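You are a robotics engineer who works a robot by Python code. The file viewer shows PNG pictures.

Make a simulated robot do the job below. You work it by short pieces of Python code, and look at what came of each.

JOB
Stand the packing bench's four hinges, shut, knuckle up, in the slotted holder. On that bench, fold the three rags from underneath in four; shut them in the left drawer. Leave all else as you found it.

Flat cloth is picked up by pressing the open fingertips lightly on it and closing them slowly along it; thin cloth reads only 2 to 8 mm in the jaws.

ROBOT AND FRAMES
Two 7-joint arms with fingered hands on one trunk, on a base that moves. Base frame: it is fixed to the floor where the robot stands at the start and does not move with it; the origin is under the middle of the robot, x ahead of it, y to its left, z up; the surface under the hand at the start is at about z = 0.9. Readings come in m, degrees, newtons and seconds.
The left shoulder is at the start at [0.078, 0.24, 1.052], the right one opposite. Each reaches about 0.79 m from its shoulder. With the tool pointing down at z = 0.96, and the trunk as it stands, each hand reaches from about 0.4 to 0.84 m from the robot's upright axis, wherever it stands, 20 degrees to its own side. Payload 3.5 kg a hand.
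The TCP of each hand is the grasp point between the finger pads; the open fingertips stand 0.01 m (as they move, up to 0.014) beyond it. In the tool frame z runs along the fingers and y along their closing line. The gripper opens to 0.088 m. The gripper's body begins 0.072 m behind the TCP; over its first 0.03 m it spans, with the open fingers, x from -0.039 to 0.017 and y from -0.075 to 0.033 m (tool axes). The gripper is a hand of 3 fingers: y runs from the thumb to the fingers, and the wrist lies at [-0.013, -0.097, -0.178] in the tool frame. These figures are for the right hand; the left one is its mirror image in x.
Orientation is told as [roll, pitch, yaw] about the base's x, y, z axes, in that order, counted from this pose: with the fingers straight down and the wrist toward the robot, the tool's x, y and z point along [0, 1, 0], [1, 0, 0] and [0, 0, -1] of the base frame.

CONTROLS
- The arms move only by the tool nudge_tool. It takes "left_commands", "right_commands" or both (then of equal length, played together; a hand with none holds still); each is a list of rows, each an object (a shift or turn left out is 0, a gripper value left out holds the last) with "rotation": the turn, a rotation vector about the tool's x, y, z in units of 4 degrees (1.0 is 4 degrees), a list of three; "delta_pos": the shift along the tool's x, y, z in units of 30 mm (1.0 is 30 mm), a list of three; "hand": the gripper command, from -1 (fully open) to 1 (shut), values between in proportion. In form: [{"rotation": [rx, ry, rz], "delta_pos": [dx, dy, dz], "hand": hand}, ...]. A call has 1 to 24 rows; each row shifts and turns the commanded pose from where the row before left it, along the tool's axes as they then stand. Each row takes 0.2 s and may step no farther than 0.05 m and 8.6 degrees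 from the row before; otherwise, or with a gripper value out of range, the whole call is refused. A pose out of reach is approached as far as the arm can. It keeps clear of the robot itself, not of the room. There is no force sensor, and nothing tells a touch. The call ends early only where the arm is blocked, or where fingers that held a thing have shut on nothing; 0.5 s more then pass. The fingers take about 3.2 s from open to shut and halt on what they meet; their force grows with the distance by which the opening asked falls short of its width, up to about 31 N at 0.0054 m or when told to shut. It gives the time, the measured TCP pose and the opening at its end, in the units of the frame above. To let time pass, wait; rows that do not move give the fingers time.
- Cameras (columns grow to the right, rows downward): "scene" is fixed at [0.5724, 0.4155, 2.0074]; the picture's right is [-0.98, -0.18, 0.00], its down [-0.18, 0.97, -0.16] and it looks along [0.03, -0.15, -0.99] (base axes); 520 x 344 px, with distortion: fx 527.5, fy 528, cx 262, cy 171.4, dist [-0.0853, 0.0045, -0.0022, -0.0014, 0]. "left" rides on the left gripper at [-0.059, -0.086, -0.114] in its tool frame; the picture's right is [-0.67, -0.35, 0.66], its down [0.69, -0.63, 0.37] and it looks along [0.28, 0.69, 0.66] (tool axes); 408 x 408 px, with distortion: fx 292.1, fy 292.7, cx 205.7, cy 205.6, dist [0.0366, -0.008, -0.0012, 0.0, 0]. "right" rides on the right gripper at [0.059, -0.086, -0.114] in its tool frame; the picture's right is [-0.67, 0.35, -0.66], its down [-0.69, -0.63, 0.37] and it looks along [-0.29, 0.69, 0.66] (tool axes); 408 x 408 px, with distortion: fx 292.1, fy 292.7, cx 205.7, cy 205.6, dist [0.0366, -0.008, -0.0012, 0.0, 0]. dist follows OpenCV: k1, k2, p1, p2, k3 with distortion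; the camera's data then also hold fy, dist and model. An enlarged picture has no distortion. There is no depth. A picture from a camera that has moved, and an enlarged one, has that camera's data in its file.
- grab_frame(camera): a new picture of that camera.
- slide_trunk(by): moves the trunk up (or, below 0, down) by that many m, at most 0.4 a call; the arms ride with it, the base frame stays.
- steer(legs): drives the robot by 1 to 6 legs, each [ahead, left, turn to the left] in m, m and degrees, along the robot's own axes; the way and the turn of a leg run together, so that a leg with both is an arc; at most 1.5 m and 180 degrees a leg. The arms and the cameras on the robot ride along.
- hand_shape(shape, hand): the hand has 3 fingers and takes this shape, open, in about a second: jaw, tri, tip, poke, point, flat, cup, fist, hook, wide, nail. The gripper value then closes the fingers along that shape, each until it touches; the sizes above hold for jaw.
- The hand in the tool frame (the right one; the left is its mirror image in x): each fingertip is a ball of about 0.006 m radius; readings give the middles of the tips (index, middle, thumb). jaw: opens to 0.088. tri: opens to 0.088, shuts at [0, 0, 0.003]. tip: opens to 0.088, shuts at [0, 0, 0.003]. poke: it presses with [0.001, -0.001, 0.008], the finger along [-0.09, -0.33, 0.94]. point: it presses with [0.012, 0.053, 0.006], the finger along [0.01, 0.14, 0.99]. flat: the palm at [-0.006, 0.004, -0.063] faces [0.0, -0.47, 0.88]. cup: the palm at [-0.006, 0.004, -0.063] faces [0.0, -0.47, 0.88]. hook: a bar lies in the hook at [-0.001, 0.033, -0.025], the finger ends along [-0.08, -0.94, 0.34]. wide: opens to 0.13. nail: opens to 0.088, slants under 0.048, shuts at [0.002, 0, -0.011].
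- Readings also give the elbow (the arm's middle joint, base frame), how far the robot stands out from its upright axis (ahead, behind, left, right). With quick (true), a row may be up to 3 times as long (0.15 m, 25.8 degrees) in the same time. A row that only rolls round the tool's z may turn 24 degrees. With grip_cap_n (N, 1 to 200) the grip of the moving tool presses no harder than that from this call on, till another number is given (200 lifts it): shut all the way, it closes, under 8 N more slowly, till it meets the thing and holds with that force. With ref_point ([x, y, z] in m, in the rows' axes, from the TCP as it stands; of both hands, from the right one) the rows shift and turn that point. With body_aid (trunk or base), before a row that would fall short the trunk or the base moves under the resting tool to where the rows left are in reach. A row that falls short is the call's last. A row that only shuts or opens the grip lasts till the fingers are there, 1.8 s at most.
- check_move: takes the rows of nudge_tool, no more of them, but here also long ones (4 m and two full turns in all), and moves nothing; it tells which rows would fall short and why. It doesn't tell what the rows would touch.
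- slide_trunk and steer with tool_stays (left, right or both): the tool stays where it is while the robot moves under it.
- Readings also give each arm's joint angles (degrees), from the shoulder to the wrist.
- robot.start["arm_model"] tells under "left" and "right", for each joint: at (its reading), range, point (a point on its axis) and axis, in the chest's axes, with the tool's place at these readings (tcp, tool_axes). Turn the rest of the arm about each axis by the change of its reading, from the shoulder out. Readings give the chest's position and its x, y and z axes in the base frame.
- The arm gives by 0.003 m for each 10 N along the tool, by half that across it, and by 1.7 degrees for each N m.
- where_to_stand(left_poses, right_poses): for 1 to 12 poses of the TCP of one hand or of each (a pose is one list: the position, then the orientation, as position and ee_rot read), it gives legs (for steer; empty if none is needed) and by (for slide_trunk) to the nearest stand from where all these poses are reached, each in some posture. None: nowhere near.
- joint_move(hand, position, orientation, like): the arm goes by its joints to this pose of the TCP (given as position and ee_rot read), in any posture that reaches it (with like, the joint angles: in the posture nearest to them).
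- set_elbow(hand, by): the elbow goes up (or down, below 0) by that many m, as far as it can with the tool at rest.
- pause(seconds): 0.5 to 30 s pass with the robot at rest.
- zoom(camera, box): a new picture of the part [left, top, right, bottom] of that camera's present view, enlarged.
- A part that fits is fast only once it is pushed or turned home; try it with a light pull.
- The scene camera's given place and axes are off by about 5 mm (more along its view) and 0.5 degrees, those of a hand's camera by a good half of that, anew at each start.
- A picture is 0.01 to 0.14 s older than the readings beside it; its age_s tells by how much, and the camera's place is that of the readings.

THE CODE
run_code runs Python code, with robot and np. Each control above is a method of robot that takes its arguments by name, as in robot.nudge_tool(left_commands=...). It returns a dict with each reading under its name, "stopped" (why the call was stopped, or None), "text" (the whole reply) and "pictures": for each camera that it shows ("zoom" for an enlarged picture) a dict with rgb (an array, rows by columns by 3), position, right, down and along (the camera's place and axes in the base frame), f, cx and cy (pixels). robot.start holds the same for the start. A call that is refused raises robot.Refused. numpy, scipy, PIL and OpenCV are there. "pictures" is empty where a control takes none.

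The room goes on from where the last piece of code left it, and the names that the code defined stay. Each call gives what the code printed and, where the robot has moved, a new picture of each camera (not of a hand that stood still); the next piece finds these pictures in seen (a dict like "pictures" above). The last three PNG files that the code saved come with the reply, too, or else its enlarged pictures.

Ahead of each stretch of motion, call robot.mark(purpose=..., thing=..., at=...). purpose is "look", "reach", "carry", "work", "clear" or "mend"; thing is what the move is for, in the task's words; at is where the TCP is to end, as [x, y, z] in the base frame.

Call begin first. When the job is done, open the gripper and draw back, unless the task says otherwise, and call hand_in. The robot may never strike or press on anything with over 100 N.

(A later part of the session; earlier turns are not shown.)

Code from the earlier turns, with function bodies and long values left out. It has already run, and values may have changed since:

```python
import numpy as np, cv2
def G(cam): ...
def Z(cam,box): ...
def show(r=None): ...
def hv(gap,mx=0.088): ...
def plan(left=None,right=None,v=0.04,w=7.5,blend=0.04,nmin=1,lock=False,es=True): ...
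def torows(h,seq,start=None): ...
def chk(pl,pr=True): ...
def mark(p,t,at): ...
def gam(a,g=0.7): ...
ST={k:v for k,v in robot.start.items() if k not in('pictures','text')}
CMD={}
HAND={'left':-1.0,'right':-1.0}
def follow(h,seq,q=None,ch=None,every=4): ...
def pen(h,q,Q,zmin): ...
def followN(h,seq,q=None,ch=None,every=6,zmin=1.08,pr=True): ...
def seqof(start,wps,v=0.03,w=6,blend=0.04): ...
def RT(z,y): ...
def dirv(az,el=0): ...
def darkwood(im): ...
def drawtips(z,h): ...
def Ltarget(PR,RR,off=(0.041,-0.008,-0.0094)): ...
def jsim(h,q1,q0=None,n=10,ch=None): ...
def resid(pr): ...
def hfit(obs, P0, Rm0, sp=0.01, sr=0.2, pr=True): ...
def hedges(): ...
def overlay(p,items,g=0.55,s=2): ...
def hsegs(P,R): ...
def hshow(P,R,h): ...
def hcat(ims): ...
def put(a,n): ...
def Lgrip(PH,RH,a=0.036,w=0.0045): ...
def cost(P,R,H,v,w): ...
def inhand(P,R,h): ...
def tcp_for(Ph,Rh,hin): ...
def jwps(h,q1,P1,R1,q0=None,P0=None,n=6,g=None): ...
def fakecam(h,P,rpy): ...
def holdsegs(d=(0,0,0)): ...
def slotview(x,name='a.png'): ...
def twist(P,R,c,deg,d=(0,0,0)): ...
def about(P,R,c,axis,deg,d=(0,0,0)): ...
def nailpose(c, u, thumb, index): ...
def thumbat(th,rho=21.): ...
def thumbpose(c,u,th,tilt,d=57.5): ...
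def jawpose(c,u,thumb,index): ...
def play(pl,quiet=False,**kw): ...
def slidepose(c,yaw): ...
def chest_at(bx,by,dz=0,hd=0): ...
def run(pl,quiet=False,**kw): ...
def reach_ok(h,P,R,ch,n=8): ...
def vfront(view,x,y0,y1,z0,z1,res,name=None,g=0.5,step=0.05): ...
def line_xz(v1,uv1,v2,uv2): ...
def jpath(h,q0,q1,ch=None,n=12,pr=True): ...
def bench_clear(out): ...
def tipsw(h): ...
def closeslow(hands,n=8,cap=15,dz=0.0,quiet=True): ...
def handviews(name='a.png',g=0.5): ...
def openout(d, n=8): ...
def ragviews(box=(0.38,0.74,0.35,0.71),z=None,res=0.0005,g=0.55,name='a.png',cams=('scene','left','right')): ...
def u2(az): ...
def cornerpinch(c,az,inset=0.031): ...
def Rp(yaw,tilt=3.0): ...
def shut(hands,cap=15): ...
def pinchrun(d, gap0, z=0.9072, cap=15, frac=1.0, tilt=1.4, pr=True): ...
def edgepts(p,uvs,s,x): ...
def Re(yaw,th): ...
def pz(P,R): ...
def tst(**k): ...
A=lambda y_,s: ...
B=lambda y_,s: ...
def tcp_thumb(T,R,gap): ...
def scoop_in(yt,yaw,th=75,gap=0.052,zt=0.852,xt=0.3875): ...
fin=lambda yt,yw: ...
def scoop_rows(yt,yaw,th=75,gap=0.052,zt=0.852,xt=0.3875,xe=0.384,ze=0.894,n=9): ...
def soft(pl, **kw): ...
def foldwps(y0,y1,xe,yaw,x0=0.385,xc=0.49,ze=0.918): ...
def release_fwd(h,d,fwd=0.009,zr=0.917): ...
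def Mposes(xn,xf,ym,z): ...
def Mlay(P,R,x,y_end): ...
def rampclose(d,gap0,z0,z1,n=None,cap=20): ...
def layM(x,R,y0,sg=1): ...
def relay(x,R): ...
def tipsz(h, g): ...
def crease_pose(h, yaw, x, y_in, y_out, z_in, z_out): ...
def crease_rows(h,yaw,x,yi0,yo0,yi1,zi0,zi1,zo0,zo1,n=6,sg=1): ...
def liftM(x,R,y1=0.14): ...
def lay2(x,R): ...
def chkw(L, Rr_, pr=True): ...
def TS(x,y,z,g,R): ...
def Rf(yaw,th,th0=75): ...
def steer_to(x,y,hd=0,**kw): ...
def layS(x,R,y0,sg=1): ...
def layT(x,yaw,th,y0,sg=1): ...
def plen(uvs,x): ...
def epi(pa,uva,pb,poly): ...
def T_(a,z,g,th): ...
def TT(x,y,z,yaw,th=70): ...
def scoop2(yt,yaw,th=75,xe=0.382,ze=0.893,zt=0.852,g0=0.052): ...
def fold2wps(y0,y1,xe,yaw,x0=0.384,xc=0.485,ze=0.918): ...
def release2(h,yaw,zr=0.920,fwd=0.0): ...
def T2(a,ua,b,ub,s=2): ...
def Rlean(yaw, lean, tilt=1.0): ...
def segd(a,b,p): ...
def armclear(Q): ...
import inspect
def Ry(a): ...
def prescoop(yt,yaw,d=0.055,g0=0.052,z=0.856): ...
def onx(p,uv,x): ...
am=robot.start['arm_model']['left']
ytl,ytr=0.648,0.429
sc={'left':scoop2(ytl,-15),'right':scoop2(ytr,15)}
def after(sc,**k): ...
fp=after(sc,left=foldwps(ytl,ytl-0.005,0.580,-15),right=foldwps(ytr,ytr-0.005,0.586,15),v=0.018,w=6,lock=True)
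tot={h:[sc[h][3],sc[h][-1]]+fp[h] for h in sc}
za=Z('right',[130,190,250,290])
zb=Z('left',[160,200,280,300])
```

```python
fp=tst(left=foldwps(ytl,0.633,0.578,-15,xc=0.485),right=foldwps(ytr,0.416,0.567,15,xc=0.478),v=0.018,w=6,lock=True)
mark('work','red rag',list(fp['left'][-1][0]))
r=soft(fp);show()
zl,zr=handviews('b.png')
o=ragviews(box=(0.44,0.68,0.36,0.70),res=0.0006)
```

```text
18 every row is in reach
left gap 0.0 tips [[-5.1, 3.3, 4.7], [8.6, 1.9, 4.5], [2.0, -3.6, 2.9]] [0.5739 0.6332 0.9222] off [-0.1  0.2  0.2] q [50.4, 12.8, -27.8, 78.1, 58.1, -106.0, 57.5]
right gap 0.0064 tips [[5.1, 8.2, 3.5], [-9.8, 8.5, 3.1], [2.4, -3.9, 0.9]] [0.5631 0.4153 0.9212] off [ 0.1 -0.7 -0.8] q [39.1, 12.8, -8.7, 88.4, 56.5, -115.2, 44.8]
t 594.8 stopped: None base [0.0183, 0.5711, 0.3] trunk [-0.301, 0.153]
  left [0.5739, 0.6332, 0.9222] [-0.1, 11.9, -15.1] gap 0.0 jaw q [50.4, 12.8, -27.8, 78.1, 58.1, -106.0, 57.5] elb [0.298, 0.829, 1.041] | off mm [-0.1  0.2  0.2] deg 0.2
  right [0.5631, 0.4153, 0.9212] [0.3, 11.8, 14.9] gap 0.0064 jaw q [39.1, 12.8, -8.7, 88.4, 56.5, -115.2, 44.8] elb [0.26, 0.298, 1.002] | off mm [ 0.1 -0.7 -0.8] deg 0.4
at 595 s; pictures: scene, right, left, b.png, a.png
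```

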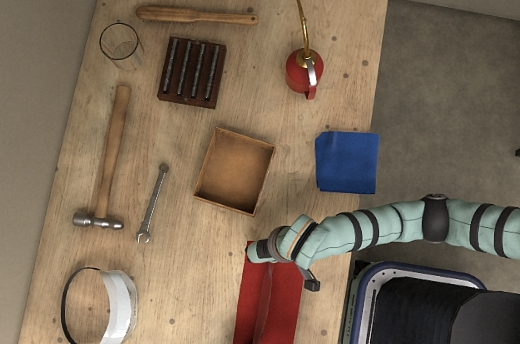

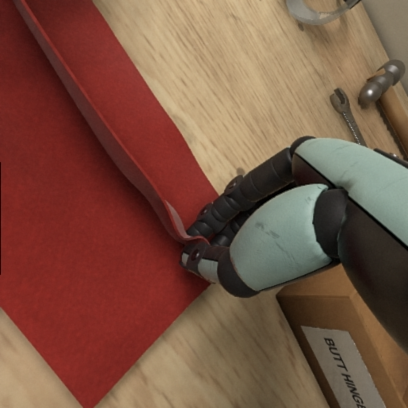

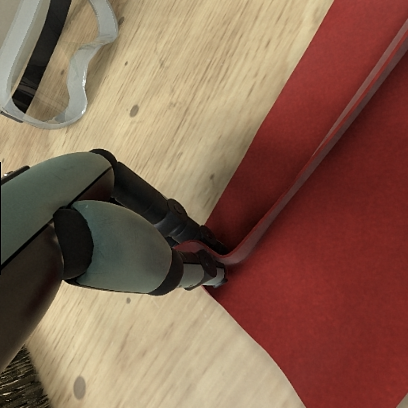

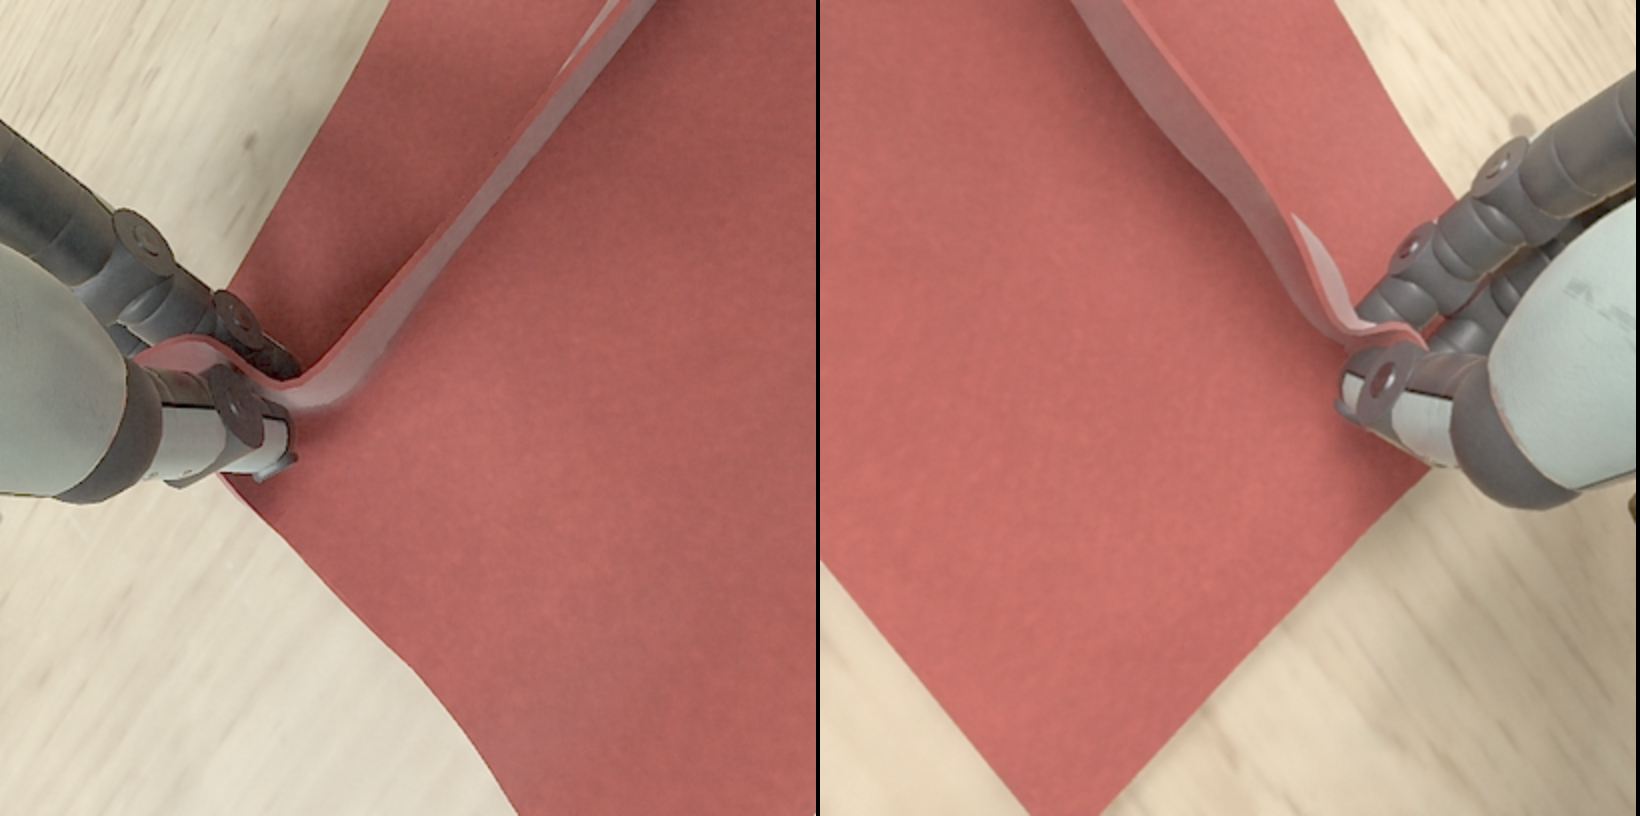

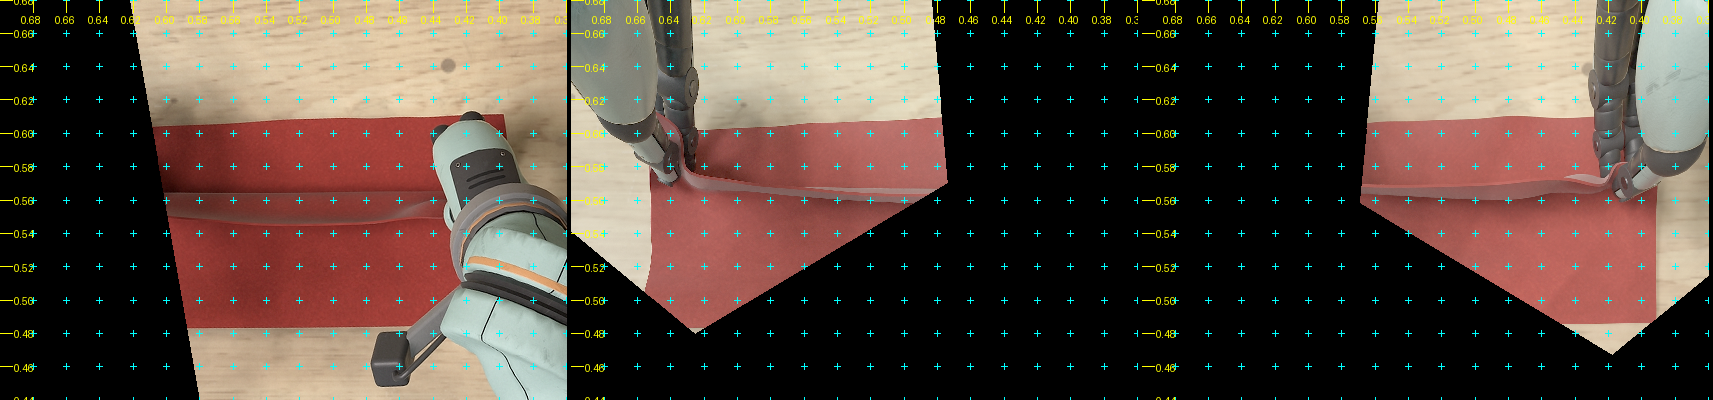

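```python
def release3(h,ext=0.052,zr=0.919,dy=0.0):
    P,R=CMD[h];P1=P.copy();P1[2]=zr;s=[]
    for a,g_,dz in [(0.05,0.014,0.001),(0.14,0.02,0),(0.27,0.024,0),(0.44,0.026,0),(0.63,0.026,0.001),(0.82,0.026,0.002),(0.95,0.026,0.008),(1.0,0.028,0.026)]:
        s.append((P1+[a*ext,a*dy,dz],R,hv(g_)))
    return s
pl={'left':release3('left',0.045,dy=0.002),'right':release3('right',0.055,dy=-0.003)}
print(chk(pl,False)['text'].split('\n')[0])
mark('clear','red rag',list(pl['left'][-1][0]))
r=soft(pl);show()
zl,zr=handviews('b.png')
o=ragviews(box=(0.44,0.68,0.36,0.70),res=0.0006)
```

```text
every row is in reach
left gap 0.029 tips [[-4.9, 20.3, 2.9], [8.9, 20.1, 3.4], [-0.8, -20.8, 1.7]] [0.6194 0.6352 0.9457] off [0.4 0.2 0.7] q [59.3, 11.9, -25.9, 64.3, 58.6, -100.6, 50.8]
right gap 0.0267 tips [[4.5, 19.5, 4.2], [-9.4, 20.3, 2.9], [0.2, -19.8, 3.1]] [0.6179 0.4121 0.9448] off [-0.1 -0.9 -0.2] q [49.9, 14.1, -7.7, 73.0, 55.9, -108.9, 39.2]
t 596.9 stopped: None base [0.0183, 0.5711, 0.3] trunk [-0.301, 0.153]
  left [0.6194, 0.6352, 0.9457] [-0.1, 12.0, -15.1] gap 0.029 jaw q [59.3, 11.9, -25.9, 64.3, 58.6, -100.6, 50.8] elb [0.326, 0.812, 1.08] | off mm [0.4 0.2 0.7] deg 0.1
  right [0.6179, 0.4121, 0.9448] [0.3, 11.8, 14.9] gap 0.0267 jaw q [49.9, 14.1, -7.7, 73.0, 55.9, -108.9, 39.2] elb [0.302, 0.305, 1.045] | off mm [-0.1 -0.9 -0.2] deg 0.4
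at 597 s; pictures: scene, right, left, b.png, a.png
```

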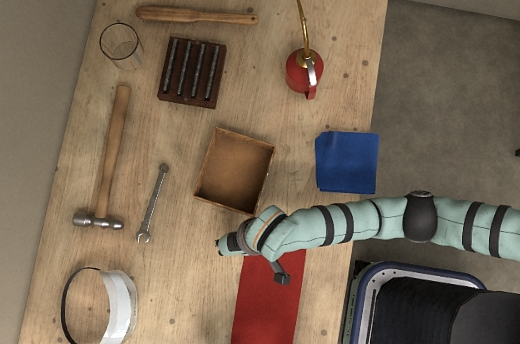

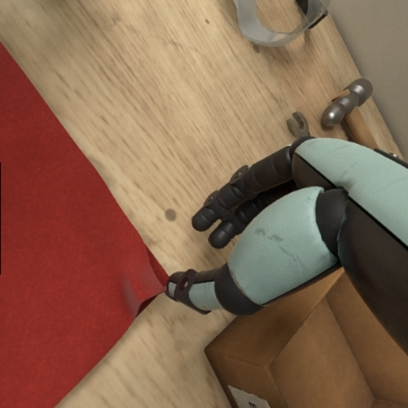

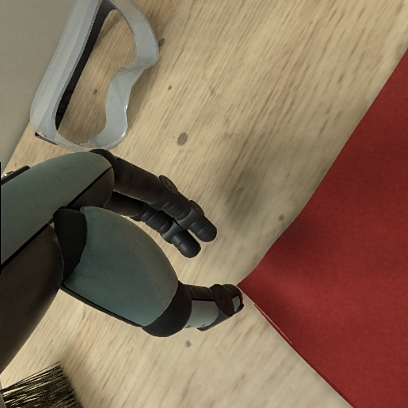

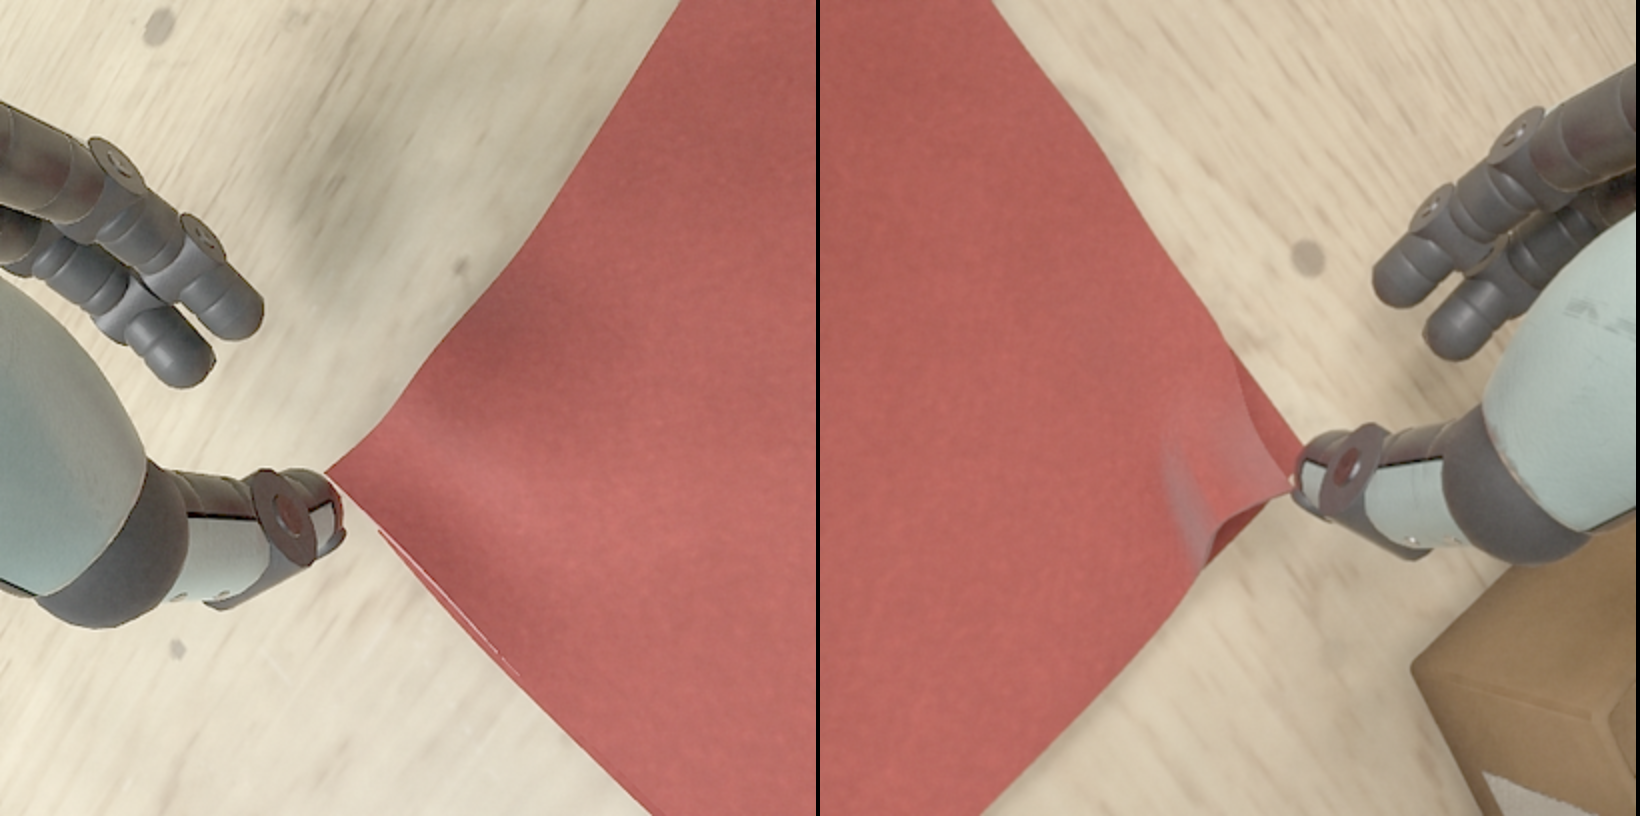

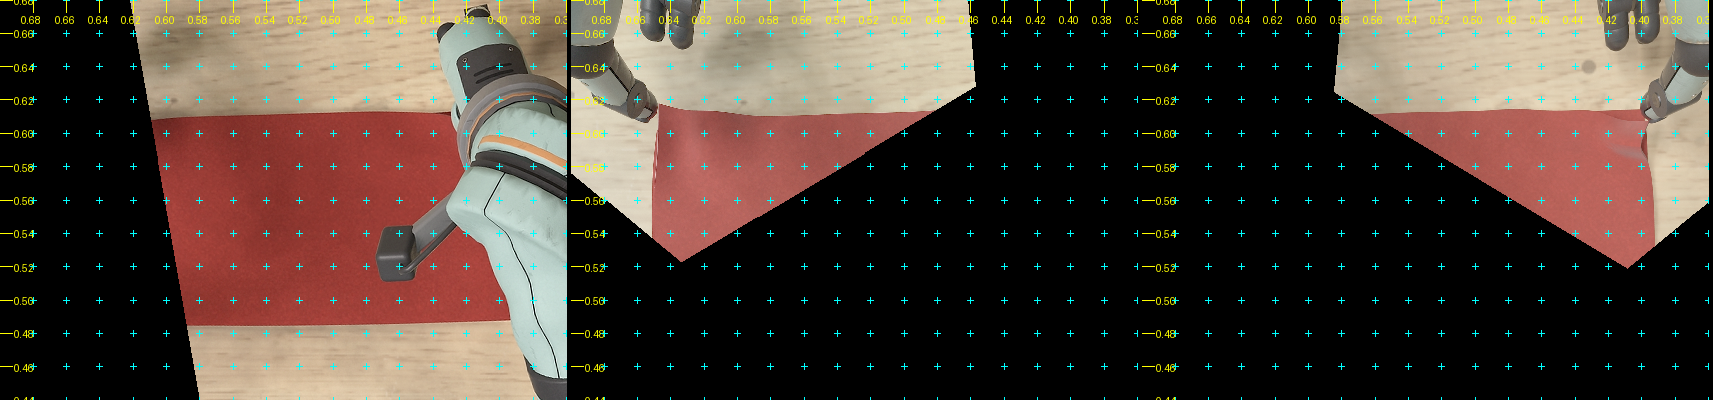

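```python
def rotdrag(c0,c1,ang,hands,n,z=0.9096,gap=0.055,tilt=1.0,lag=0.0):
    # hands: {h:(offset xy at start, yaw at start)}
    out={h:[] for h in hands};c0=np.array(c0,float);c1=np.array(c1,float)
    for i in range(1,n+1):
        t=i/n;t=t*t*(3-2*t)*0.35+0.65*t;a=ang*t;c=c0+(c1-c0)*t
        M=np.array([[np.cos(np.radians(a)),-np.sin(np.radians(a))],[np.sin(np.radians(a)),np.cos(np.radians(a))]])
        for h,(o,y0) in hands.items():
            p=c+M@np.array(o);out[h].append((np.array([p[0],p[1],z]),Rp(y0+a,tilt),hv(gap)))
    return out
c0=(0.549,0.5215);g=hv(0.055)
hd={'left':((0,0.047),-85),'right':((0,-0.085),-5)}
ap=plan(left=[([0.575,0.595,0.945],Rp(-62,-2),g),([0.549,0.5685,0.925],Rp(-85,1),g)],right=[([0.575,0.425,0.945],Rp(3,-2),g),([0.549,0.4365,0.925],Rp(-5,1),g)],v=0.03,w=7.5,blend=0.02)
for h in ap:
    P,R,_=ap[h][-1]
    ap[h]+=[(np.array([P[0],P[1],z]),R,g) for z in (0.915,0.911,0.9098)]
rd=rotdrag(c0,(0.487,0.565),90,hd,16)
tot={h:ap[h][1::2]+rd[h] for h in ap};print(len(ap['left']),len(tot['left']))
print(chk(tot,False)['text'])
for h in ap: followN(h,[(s[0],s[1]) for s in ap[h]+rd[h]],every=4)
```

```text
14 23
every row is in reach
left fingertips at the last pose, as now bent (base frame): [[0.46, 0.562, 0.907], [0.459, 0.576, 0.907], [0.419, 0.563, 0.908]]
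right fingertips at the last pose, as now bent (base frame): [[0.569, 0.585, 0.906], [0.584, 0.583, 0.907], [0.57, 0.544, 0.906]]
    3 [ 59.  21. -38.  71.  74. -86.  28.] err 0.0 elb [0.33 0.85 1.09] wr [0.55 0.67 1.13]
    7 [ 60.  24. -44.  71.  92. -78.  -4.] err 0.0 elb [0.33 0.86 1.09] wr [0.55 0.68 1.12]
    11 [ 59.  20. -43.  65. 100. -80. -24.] err 0.0 elb [0.33 0.84 1.08] wr [0.55 0.67 1.09]
    15 [ 57.  25. -49.  75.  94. -72. -12.] err 0.0 elb [0.32 0.87 1.08] wr [0.52 0.67 1.09]
    19 [ 57.  34. -60.  95.  70. -64.  33.] err 0.0 elb [0.31 0.91 1.09] wr [0.45 0.66 1.09]
    23 [ 64.  35. -75. 107.  54. -79.  87.] err 0.0 elb [0.33 0.91 1.12] wr [0.39 0.63 1.09]
    27 [ 76.  29. -88. 109.  62. -98. 131.] err 0.0 elb [0.35 0.86 1.16] wr [0.35 0.59 1.09]
    29 [  76.   26.  -87.  108.   68. -108.  143.] err 0.0 elb [0.36 0.85 1.15] wr [0.34 0.57 1.09]
    3 [  47.   25.  -24.   84.   61. -103.   56.] err 0.0 elb [0.29 0.25 1.05] wr [0.53 0.4  1.13]
    7 [ 48.  36. -39.  95.  60. -96.  75.] err 0.0 elb [0.29 0.21 1.07] wr [0.49 0.41 1.12]
    11 [ 50.  40. -54. 101.  55. -95.  97.] err 0.0 elb [0.29 0.19 1.08] wr [0.45 0.43 1.09]
    15 [ 56.  44. -63.  99.  56. -81.  90.] err 0.0 elb [0.3  0.18 1.11] wr [0.46 0.42 1.09]
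    19 [ 71.  48. -82.  92.  63. -50.  63.] err 0.0 elb [0.33 0.19 1.18] wr [0.49 0.41 1.09]
    23 [ 70.  41. -76.  78.  92. -44.   9.] err 0.0 elb [0.34 0.22 1.16] wr [0.53 0.42 1.09]
    27 [ 64.  27. -55.  63. 105. -67. -23.] err 0.0 elb [0.34 0.27 1.11] wr [0.57 0.45 1.09]
    29 [ 62.  20. -46.  57. 105. -78. -31.] err 0.0 elb [0.34 0.3  1.1 ] wr [0.58 0.46 1.09]
at 597 s; pictures: scene
```

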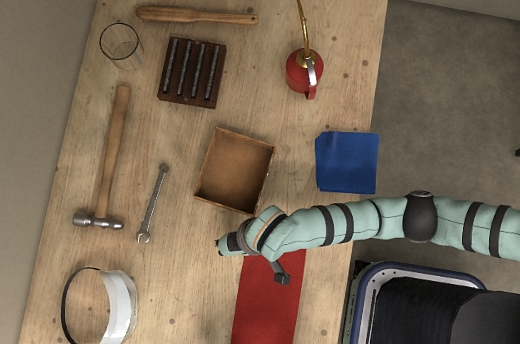

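```python
hd={'left':((0,0.047),-98),'right':((0,-0.085),-8)}
ap=plan(left=[([0.575,0.595,0.945],Rp(-70,-2),g),([0.549,0.5685,0.925],Rp(-98,1),g)],right=[([0.575,0.425,0.945],Rp(1,-2),g),([0.549,0.4365,0.925],Rp(-8,1),g)],v=0.03,w=8,blend=0.02)
for h in ap:
    P,R,_=ap[h][-1]
    ap[h]+=[(np.array([P[0],P[1],z]),R,g) for z in (0.915,0.911,0.9098)]
rd=rotdrag(c0,(0.487,0.565),90,hd,16)
tot={h:ap[h][1::2]+rd[h] for h in ap}
t=chk(tot,False)['text'];print(t.split('\n')[0])
assert 'every row' in t
mark('reach','red rag',list(ap['left'][-1][0]))
r=soft(ap)
mark('work','red rag',list(rd['left'][-1][0]))
r=soft(rd);show()
o=ragviews(box=(0.34,0.68,0.44,0.70),res=0.0005)
```

```text
every row is in reach
left gap 0.0534 tips [[-5.3, 33.3, 3.7], [9.1, 32.5, 2.6], [0.6, -33.4, 2.2]] [0.5491 0.5685 0.911 ] off [0.1 0.  1.2] q [58.3, 10.1, -27.7, 54.9, 99.1, -98.4, -36.1]
right gap 0.0547 tips [[5.8, 33.4, 4.4], [-9.3, 32.5, 2.5], [0.5, -33.5, 3.1]] [0.5486 0.4355 0.9115] off [-0.4 -1.   1.7] q [31.4, 12.8, -20.3, 100.0, 34.2, -108.3, 71.7]
left gap 0.0288 tips [[-4.2, 16.7, 3.8], [8.8, 18.7, 3.1], [1.3, -20.9, 2.0]] [0.4403 0.5657 0.9111] off [0.3 0.7 1.5] q [34.3, 10.9, -46.7, 110.1, 40.6, -117.2, 89.7]
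right gap 0.055 tips [[4.6, 33.3, 3.4], [-9.3, 32.5, 2.5], [0.4, -35.3, 2.6]] [0.5717 0.5648 0.9114] off [-0.3 -0.2  1.8] q [55.7, 13.4, -27.8, 60.0, 91.0, -89.1, -24.7]
t 604.2 stopped: None base [0.0183, 0.5711, 0.3] trunk [-0.301, 0.153]
  left [0.4403, 0.5657, 0.9111] [0.0, -1.1, -8.0] gap 0.0288 jaw q [34.3, 10.9, -46.7, 110.1, 40.6, -117.2, 89.7] elb [0.227, 0.831, 0.977] | off mm [0.3 0.7 1.5] deg 0.1
  right [0.5717, 0.5648, 0.9114] [0.1, -1.0, 81.9] gap 0.055 jaw q [55.7, 13.4, -27.8, 60.0, 91.0, -89.1, -24.7] elb [0.318, 0.325, 1.065] | off mm [-0.3 -0.2  1.8] deg 0.1
at 604 s; pictures: scene, right, left, a.png
```

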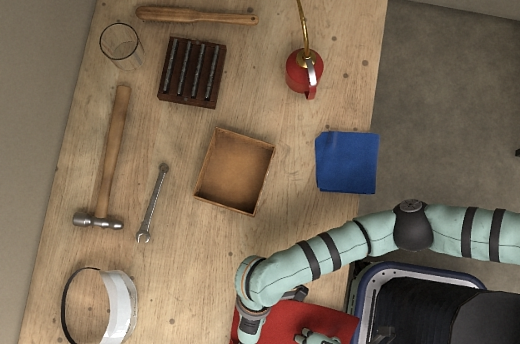

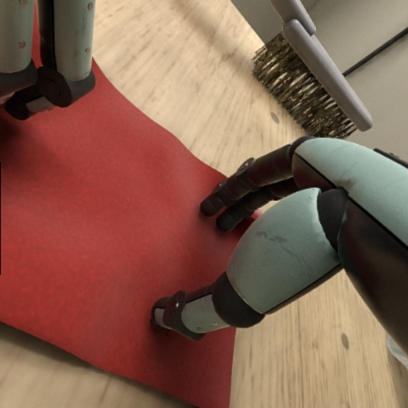

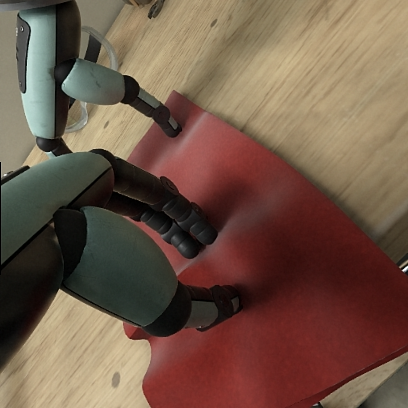

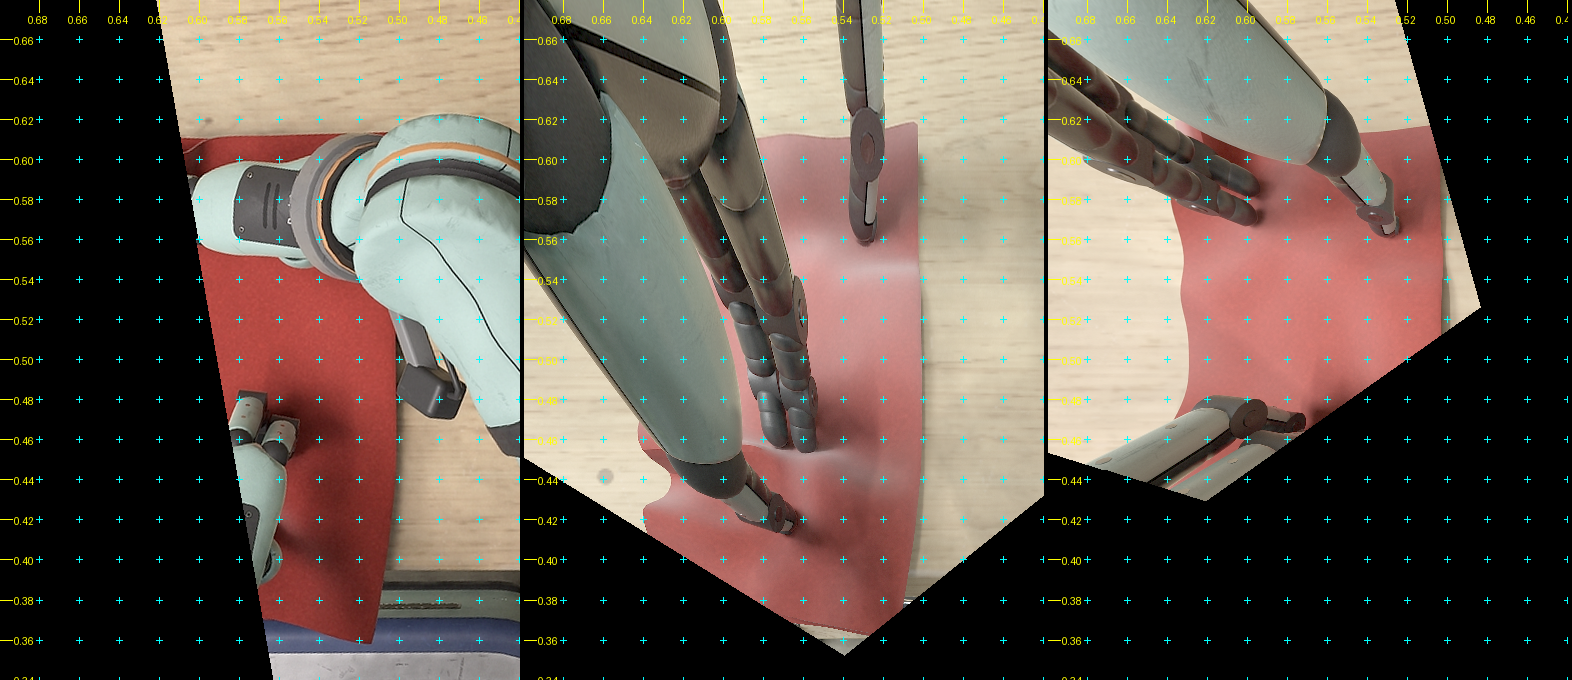

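```python
za=Z('left',[100,210,330,408]);zb=Z('right',[0,0,220,220])
put(hcat([cv2.resize(gam(p['rgb'],0.55),None,fx=2,fy=2) for p in (za,zb)]),'b.png')
zc=Z('left',[250,230,408,408]);zd=Z('right',[130,130,330,330])
put(hcat([cv2.resize(gam(p['rgb'],0.55),None,fx=2,fy=2) for p in (zc,zd)]),'a.png')
print(tipsw('left'))
```

```text
[[0.45632214 0.55920696 0.9076213 ]
 [0.46009826 0.57180402 0.90835956]
 [0.41982616 0.56989019 0.90869914]]
at 604 s; pictures: b.png, a.png
```

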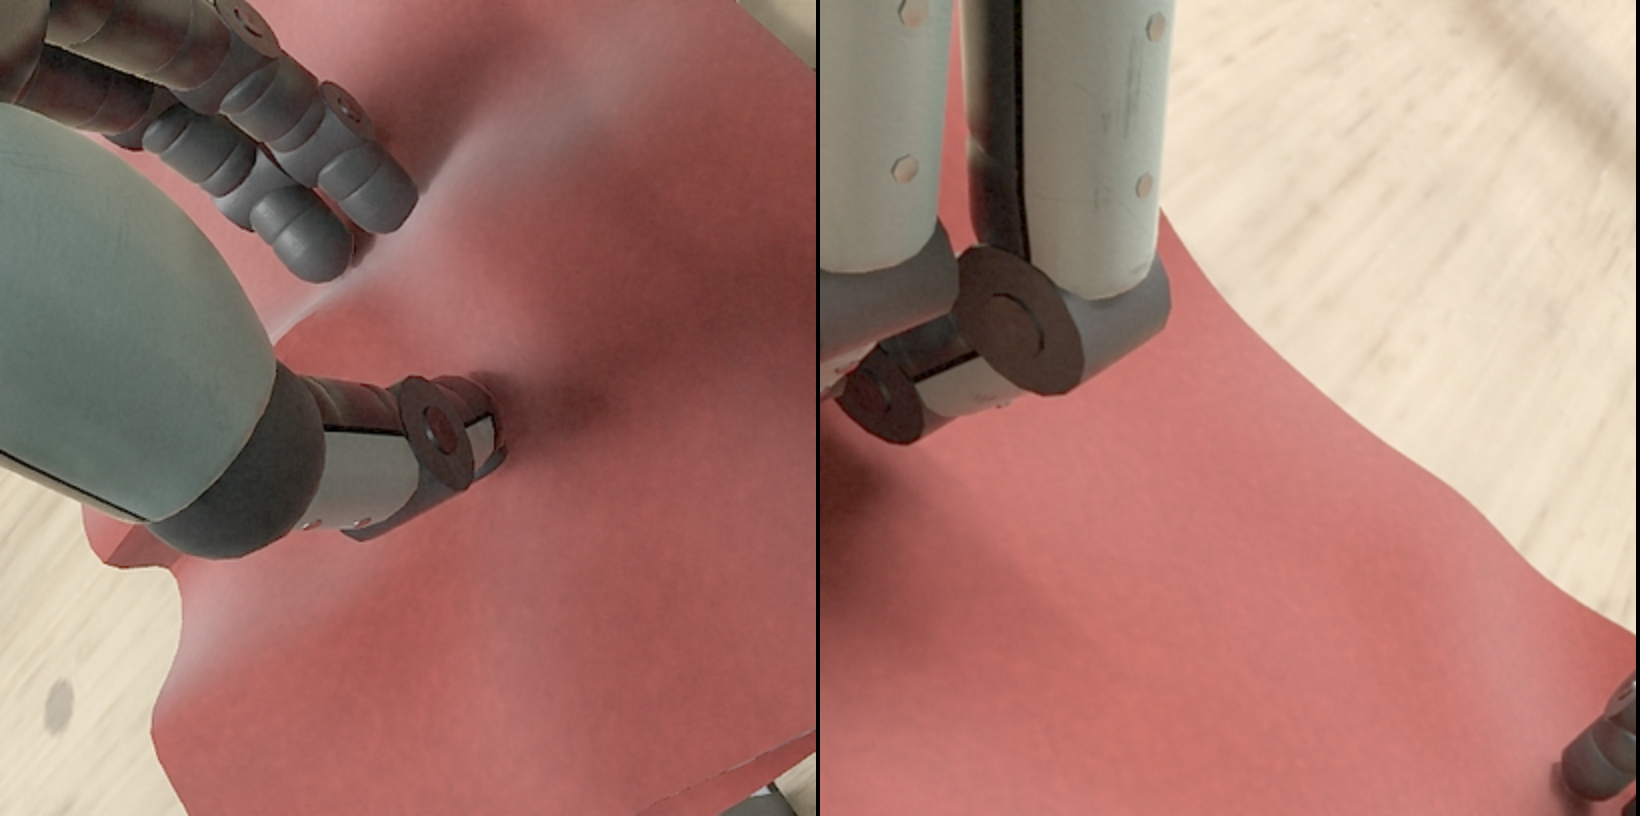

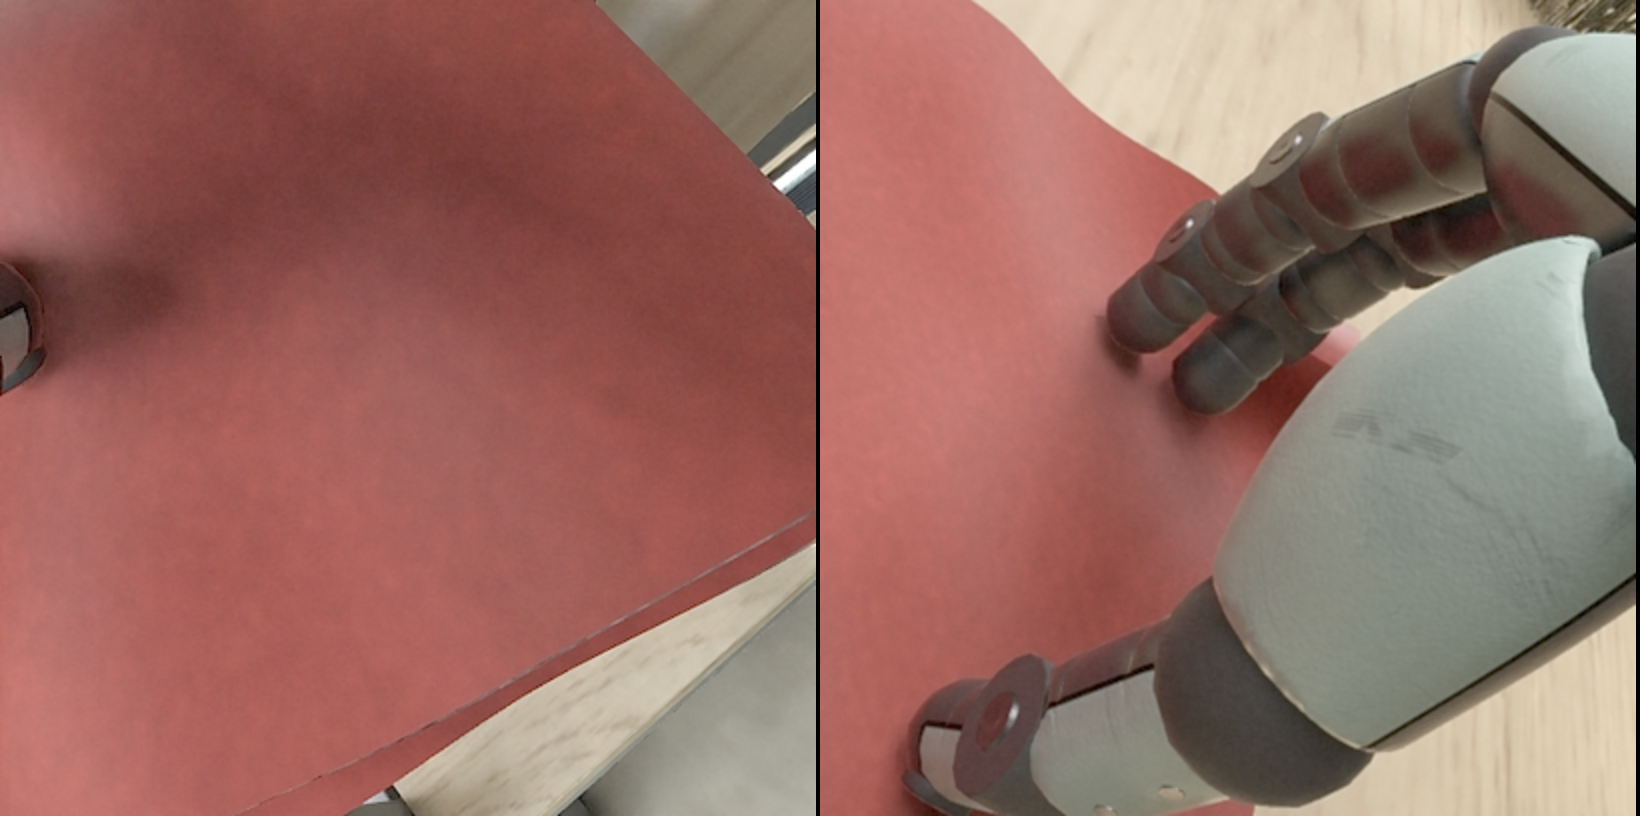

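```python
s=[]
for tl,x in [(4,0.4198),(8,0.4185),(9,0.414),(9,0.409),(9,0.405),(9,0.4045)]:
    s.append(TS(x,0.5699-(0.4198-x)*0.15,0.9078,0.029,Rp(-8,tl)))
pl={'left':s};print(chk(pl,False)['text'].split('\n')[0])
mark('mend','red rag',list(s[-1][0]))
r=soft(pl);print(tipsw('left'))
o=ragviews(box=(0.34,0.68,0.44,0.70),res=0.0005)
```

```text
every row is in reach
left gap 0.0276 tips [[-5.2, 20.1, 4.0], [8.9, 19.9, 3.0], [0.2, -21.1, 3.1]] [0.4241 0.565  0.9142] off [-0.5  0.2  1. ] q [31.2, 13.4, -52.4, 116.0, 29.9, -113.5, 91.8]
[[0.44365528 0.55700058 0.91339358]
 [0.44526709 0.57101262 0.91434998]
 [0.40397065 0.56803096 0.9078374 ]]
at 606 s; pictures: scene, right, left, a.png
```

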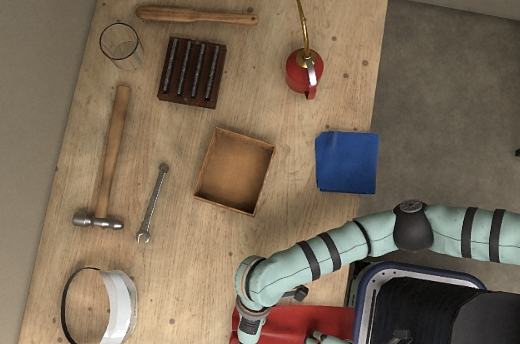

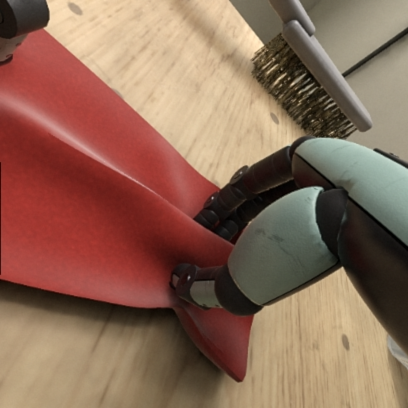

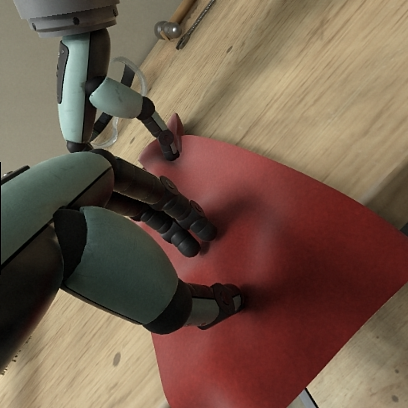

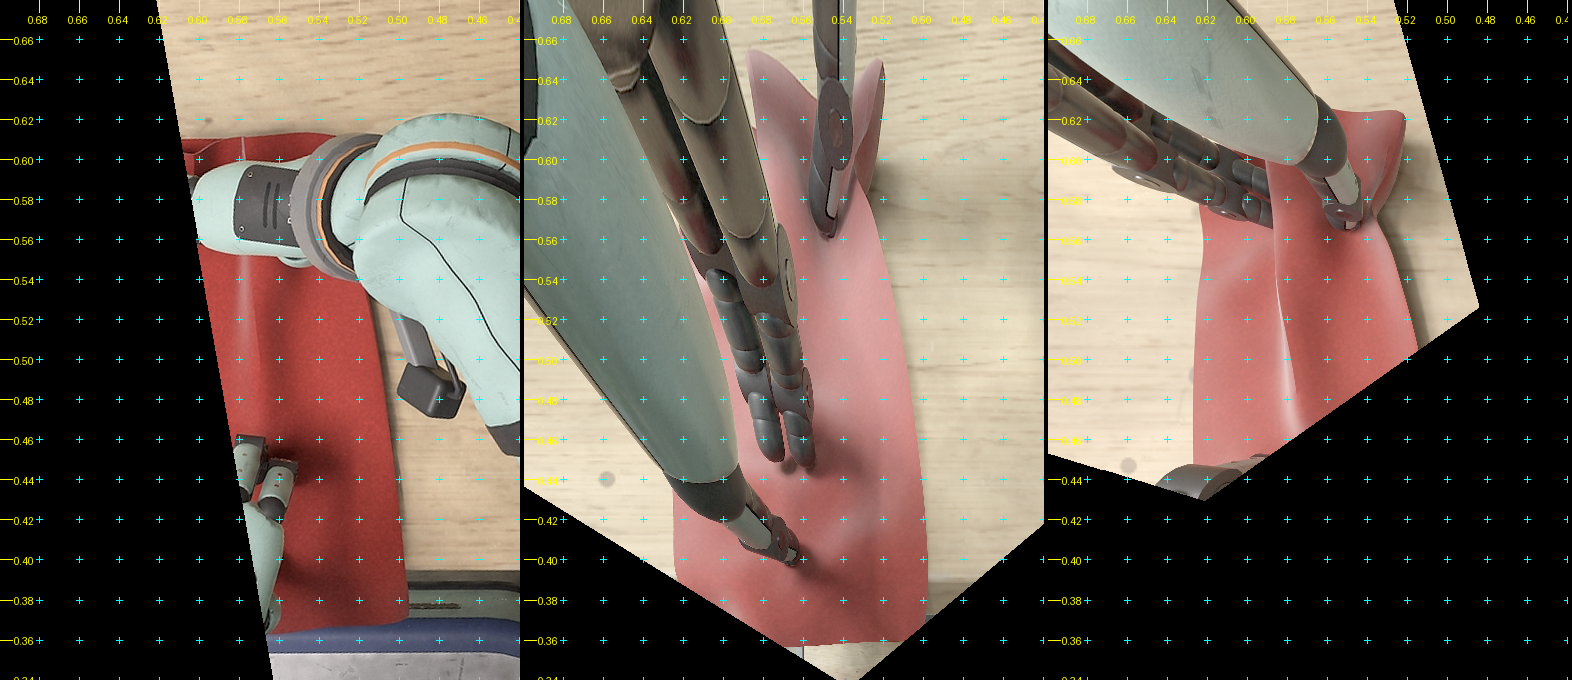

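```python
show();print(ST['right_fingertips'],HAND,hv(0.055));print(r['text'])
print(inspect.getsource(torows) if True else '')
```

```text
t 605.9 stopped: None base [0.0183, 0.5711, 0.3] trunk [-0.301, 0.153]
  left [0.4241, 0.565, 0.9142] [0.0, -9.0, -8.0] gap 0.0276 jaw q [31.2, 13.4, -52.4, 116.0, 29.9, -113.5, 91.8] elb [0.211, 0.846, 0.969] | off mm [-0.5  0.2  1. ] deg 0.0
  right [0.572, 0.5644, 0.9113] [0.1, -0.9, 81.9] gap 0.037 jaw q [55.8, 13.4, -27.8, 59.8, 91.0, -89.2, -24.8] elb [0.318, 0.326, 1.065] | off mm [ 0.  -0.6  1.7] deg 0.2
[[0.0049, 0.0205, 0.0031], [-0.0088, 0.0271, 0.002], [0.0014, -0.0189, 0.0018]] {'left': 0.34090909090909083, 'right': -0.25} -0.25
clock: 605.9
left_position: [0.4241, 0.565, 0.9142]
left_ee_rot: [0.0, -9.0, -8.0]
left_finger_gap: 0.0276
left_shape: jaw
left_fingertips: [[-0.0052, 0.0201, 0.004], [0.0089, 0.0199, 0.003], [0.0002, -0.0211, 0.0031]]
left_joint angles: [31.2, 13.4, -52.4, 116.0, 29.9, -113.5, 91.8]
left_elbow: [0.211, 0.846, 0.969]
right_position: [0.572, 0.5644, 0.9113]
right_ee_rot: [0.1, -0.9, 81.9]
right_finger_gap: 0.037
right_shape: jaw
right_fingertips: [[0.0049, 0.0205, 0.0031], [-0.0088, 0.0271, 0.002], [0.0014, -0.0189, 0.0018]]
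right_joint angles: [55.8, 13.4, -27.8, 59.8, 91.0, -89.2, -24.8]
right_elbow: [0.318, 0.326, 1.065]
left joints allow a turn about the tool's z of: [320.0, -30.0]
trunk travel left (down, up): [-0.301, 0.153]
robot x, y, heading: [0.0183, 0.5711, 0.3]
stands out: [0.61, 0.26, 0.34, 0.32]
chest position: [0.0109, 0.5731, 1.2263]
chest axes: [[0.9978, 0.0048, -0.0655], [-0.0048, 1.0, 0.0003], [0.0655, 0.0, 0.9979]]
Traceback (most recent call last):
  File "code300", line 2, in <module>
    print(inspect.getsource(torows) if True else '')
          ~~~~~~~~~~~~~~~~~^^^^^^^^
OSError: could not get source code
at 606 s; pictures: none, as the robot has not moved
```

```python
P,R=CMD['right'];P=P.copy()
s=[(np.array([P[0],P[1],0.9102]),R,hv(g_)) for g_ in (0.046,0.052,0.058,0.06,0.06)]
mark('mend','red rag',list(s[-1][0]))
r=soft({'right':s},grip_cap_n=200);print(ST['left_finger_gap'])
o=ragviews(box=(0.34,0.68,0.44,0.70),res=0.0005)
```

```text
right gap 0.0476 tips [[4.4, 27.9, 3.2], [-8.5, 34.0, 2.1], [-0.4, -27.6, 2.8]] [0.572  0.5641 0.9118] off [ 0.  -0.9  1.6] q [55.7, 13.4, -27.7, 59.9, 91.1, -89.2, -24.8]
0.0285
at 609 s; pictures: scene, a.png
```

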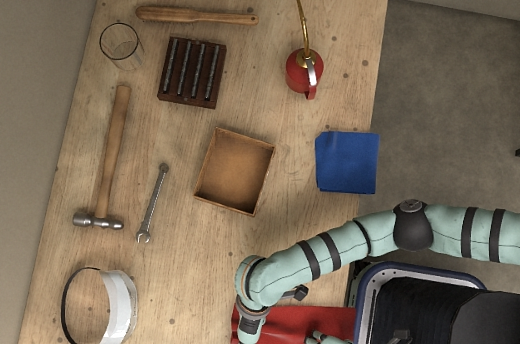

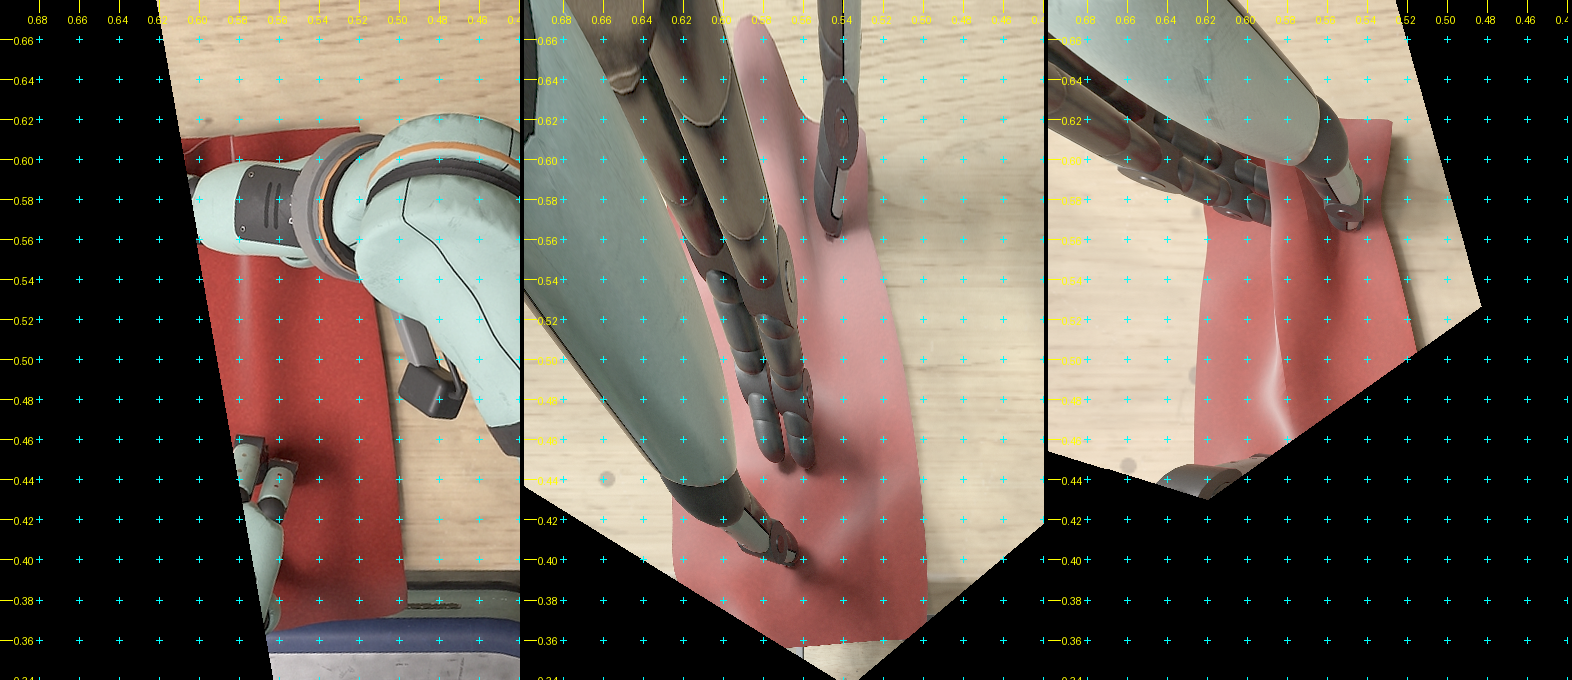

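```python
r=robot.check_move(right_commands=[{'delta_pos':[0,0,-0.3]}]);print(r['text'])
pL,pR=G('left'),G('right')
za=Z('left',[100,70,260,230]);zb=Z('right',[100,130,330,400])
put(hcat([cv2.resize(gam(p['rgb'],0.55),None,fx=2,fy=2) for p in (za,zb)]),'b.png')
```

```text
every row is in reach
right fingertips at the last pose, as now bent (base frame): [[0.569, 0.581, 0.917], [0.584, 0.583, 0.917], [0.569, 0.549, 0.918]]
at 609 s; pictures: scene, b.png
```

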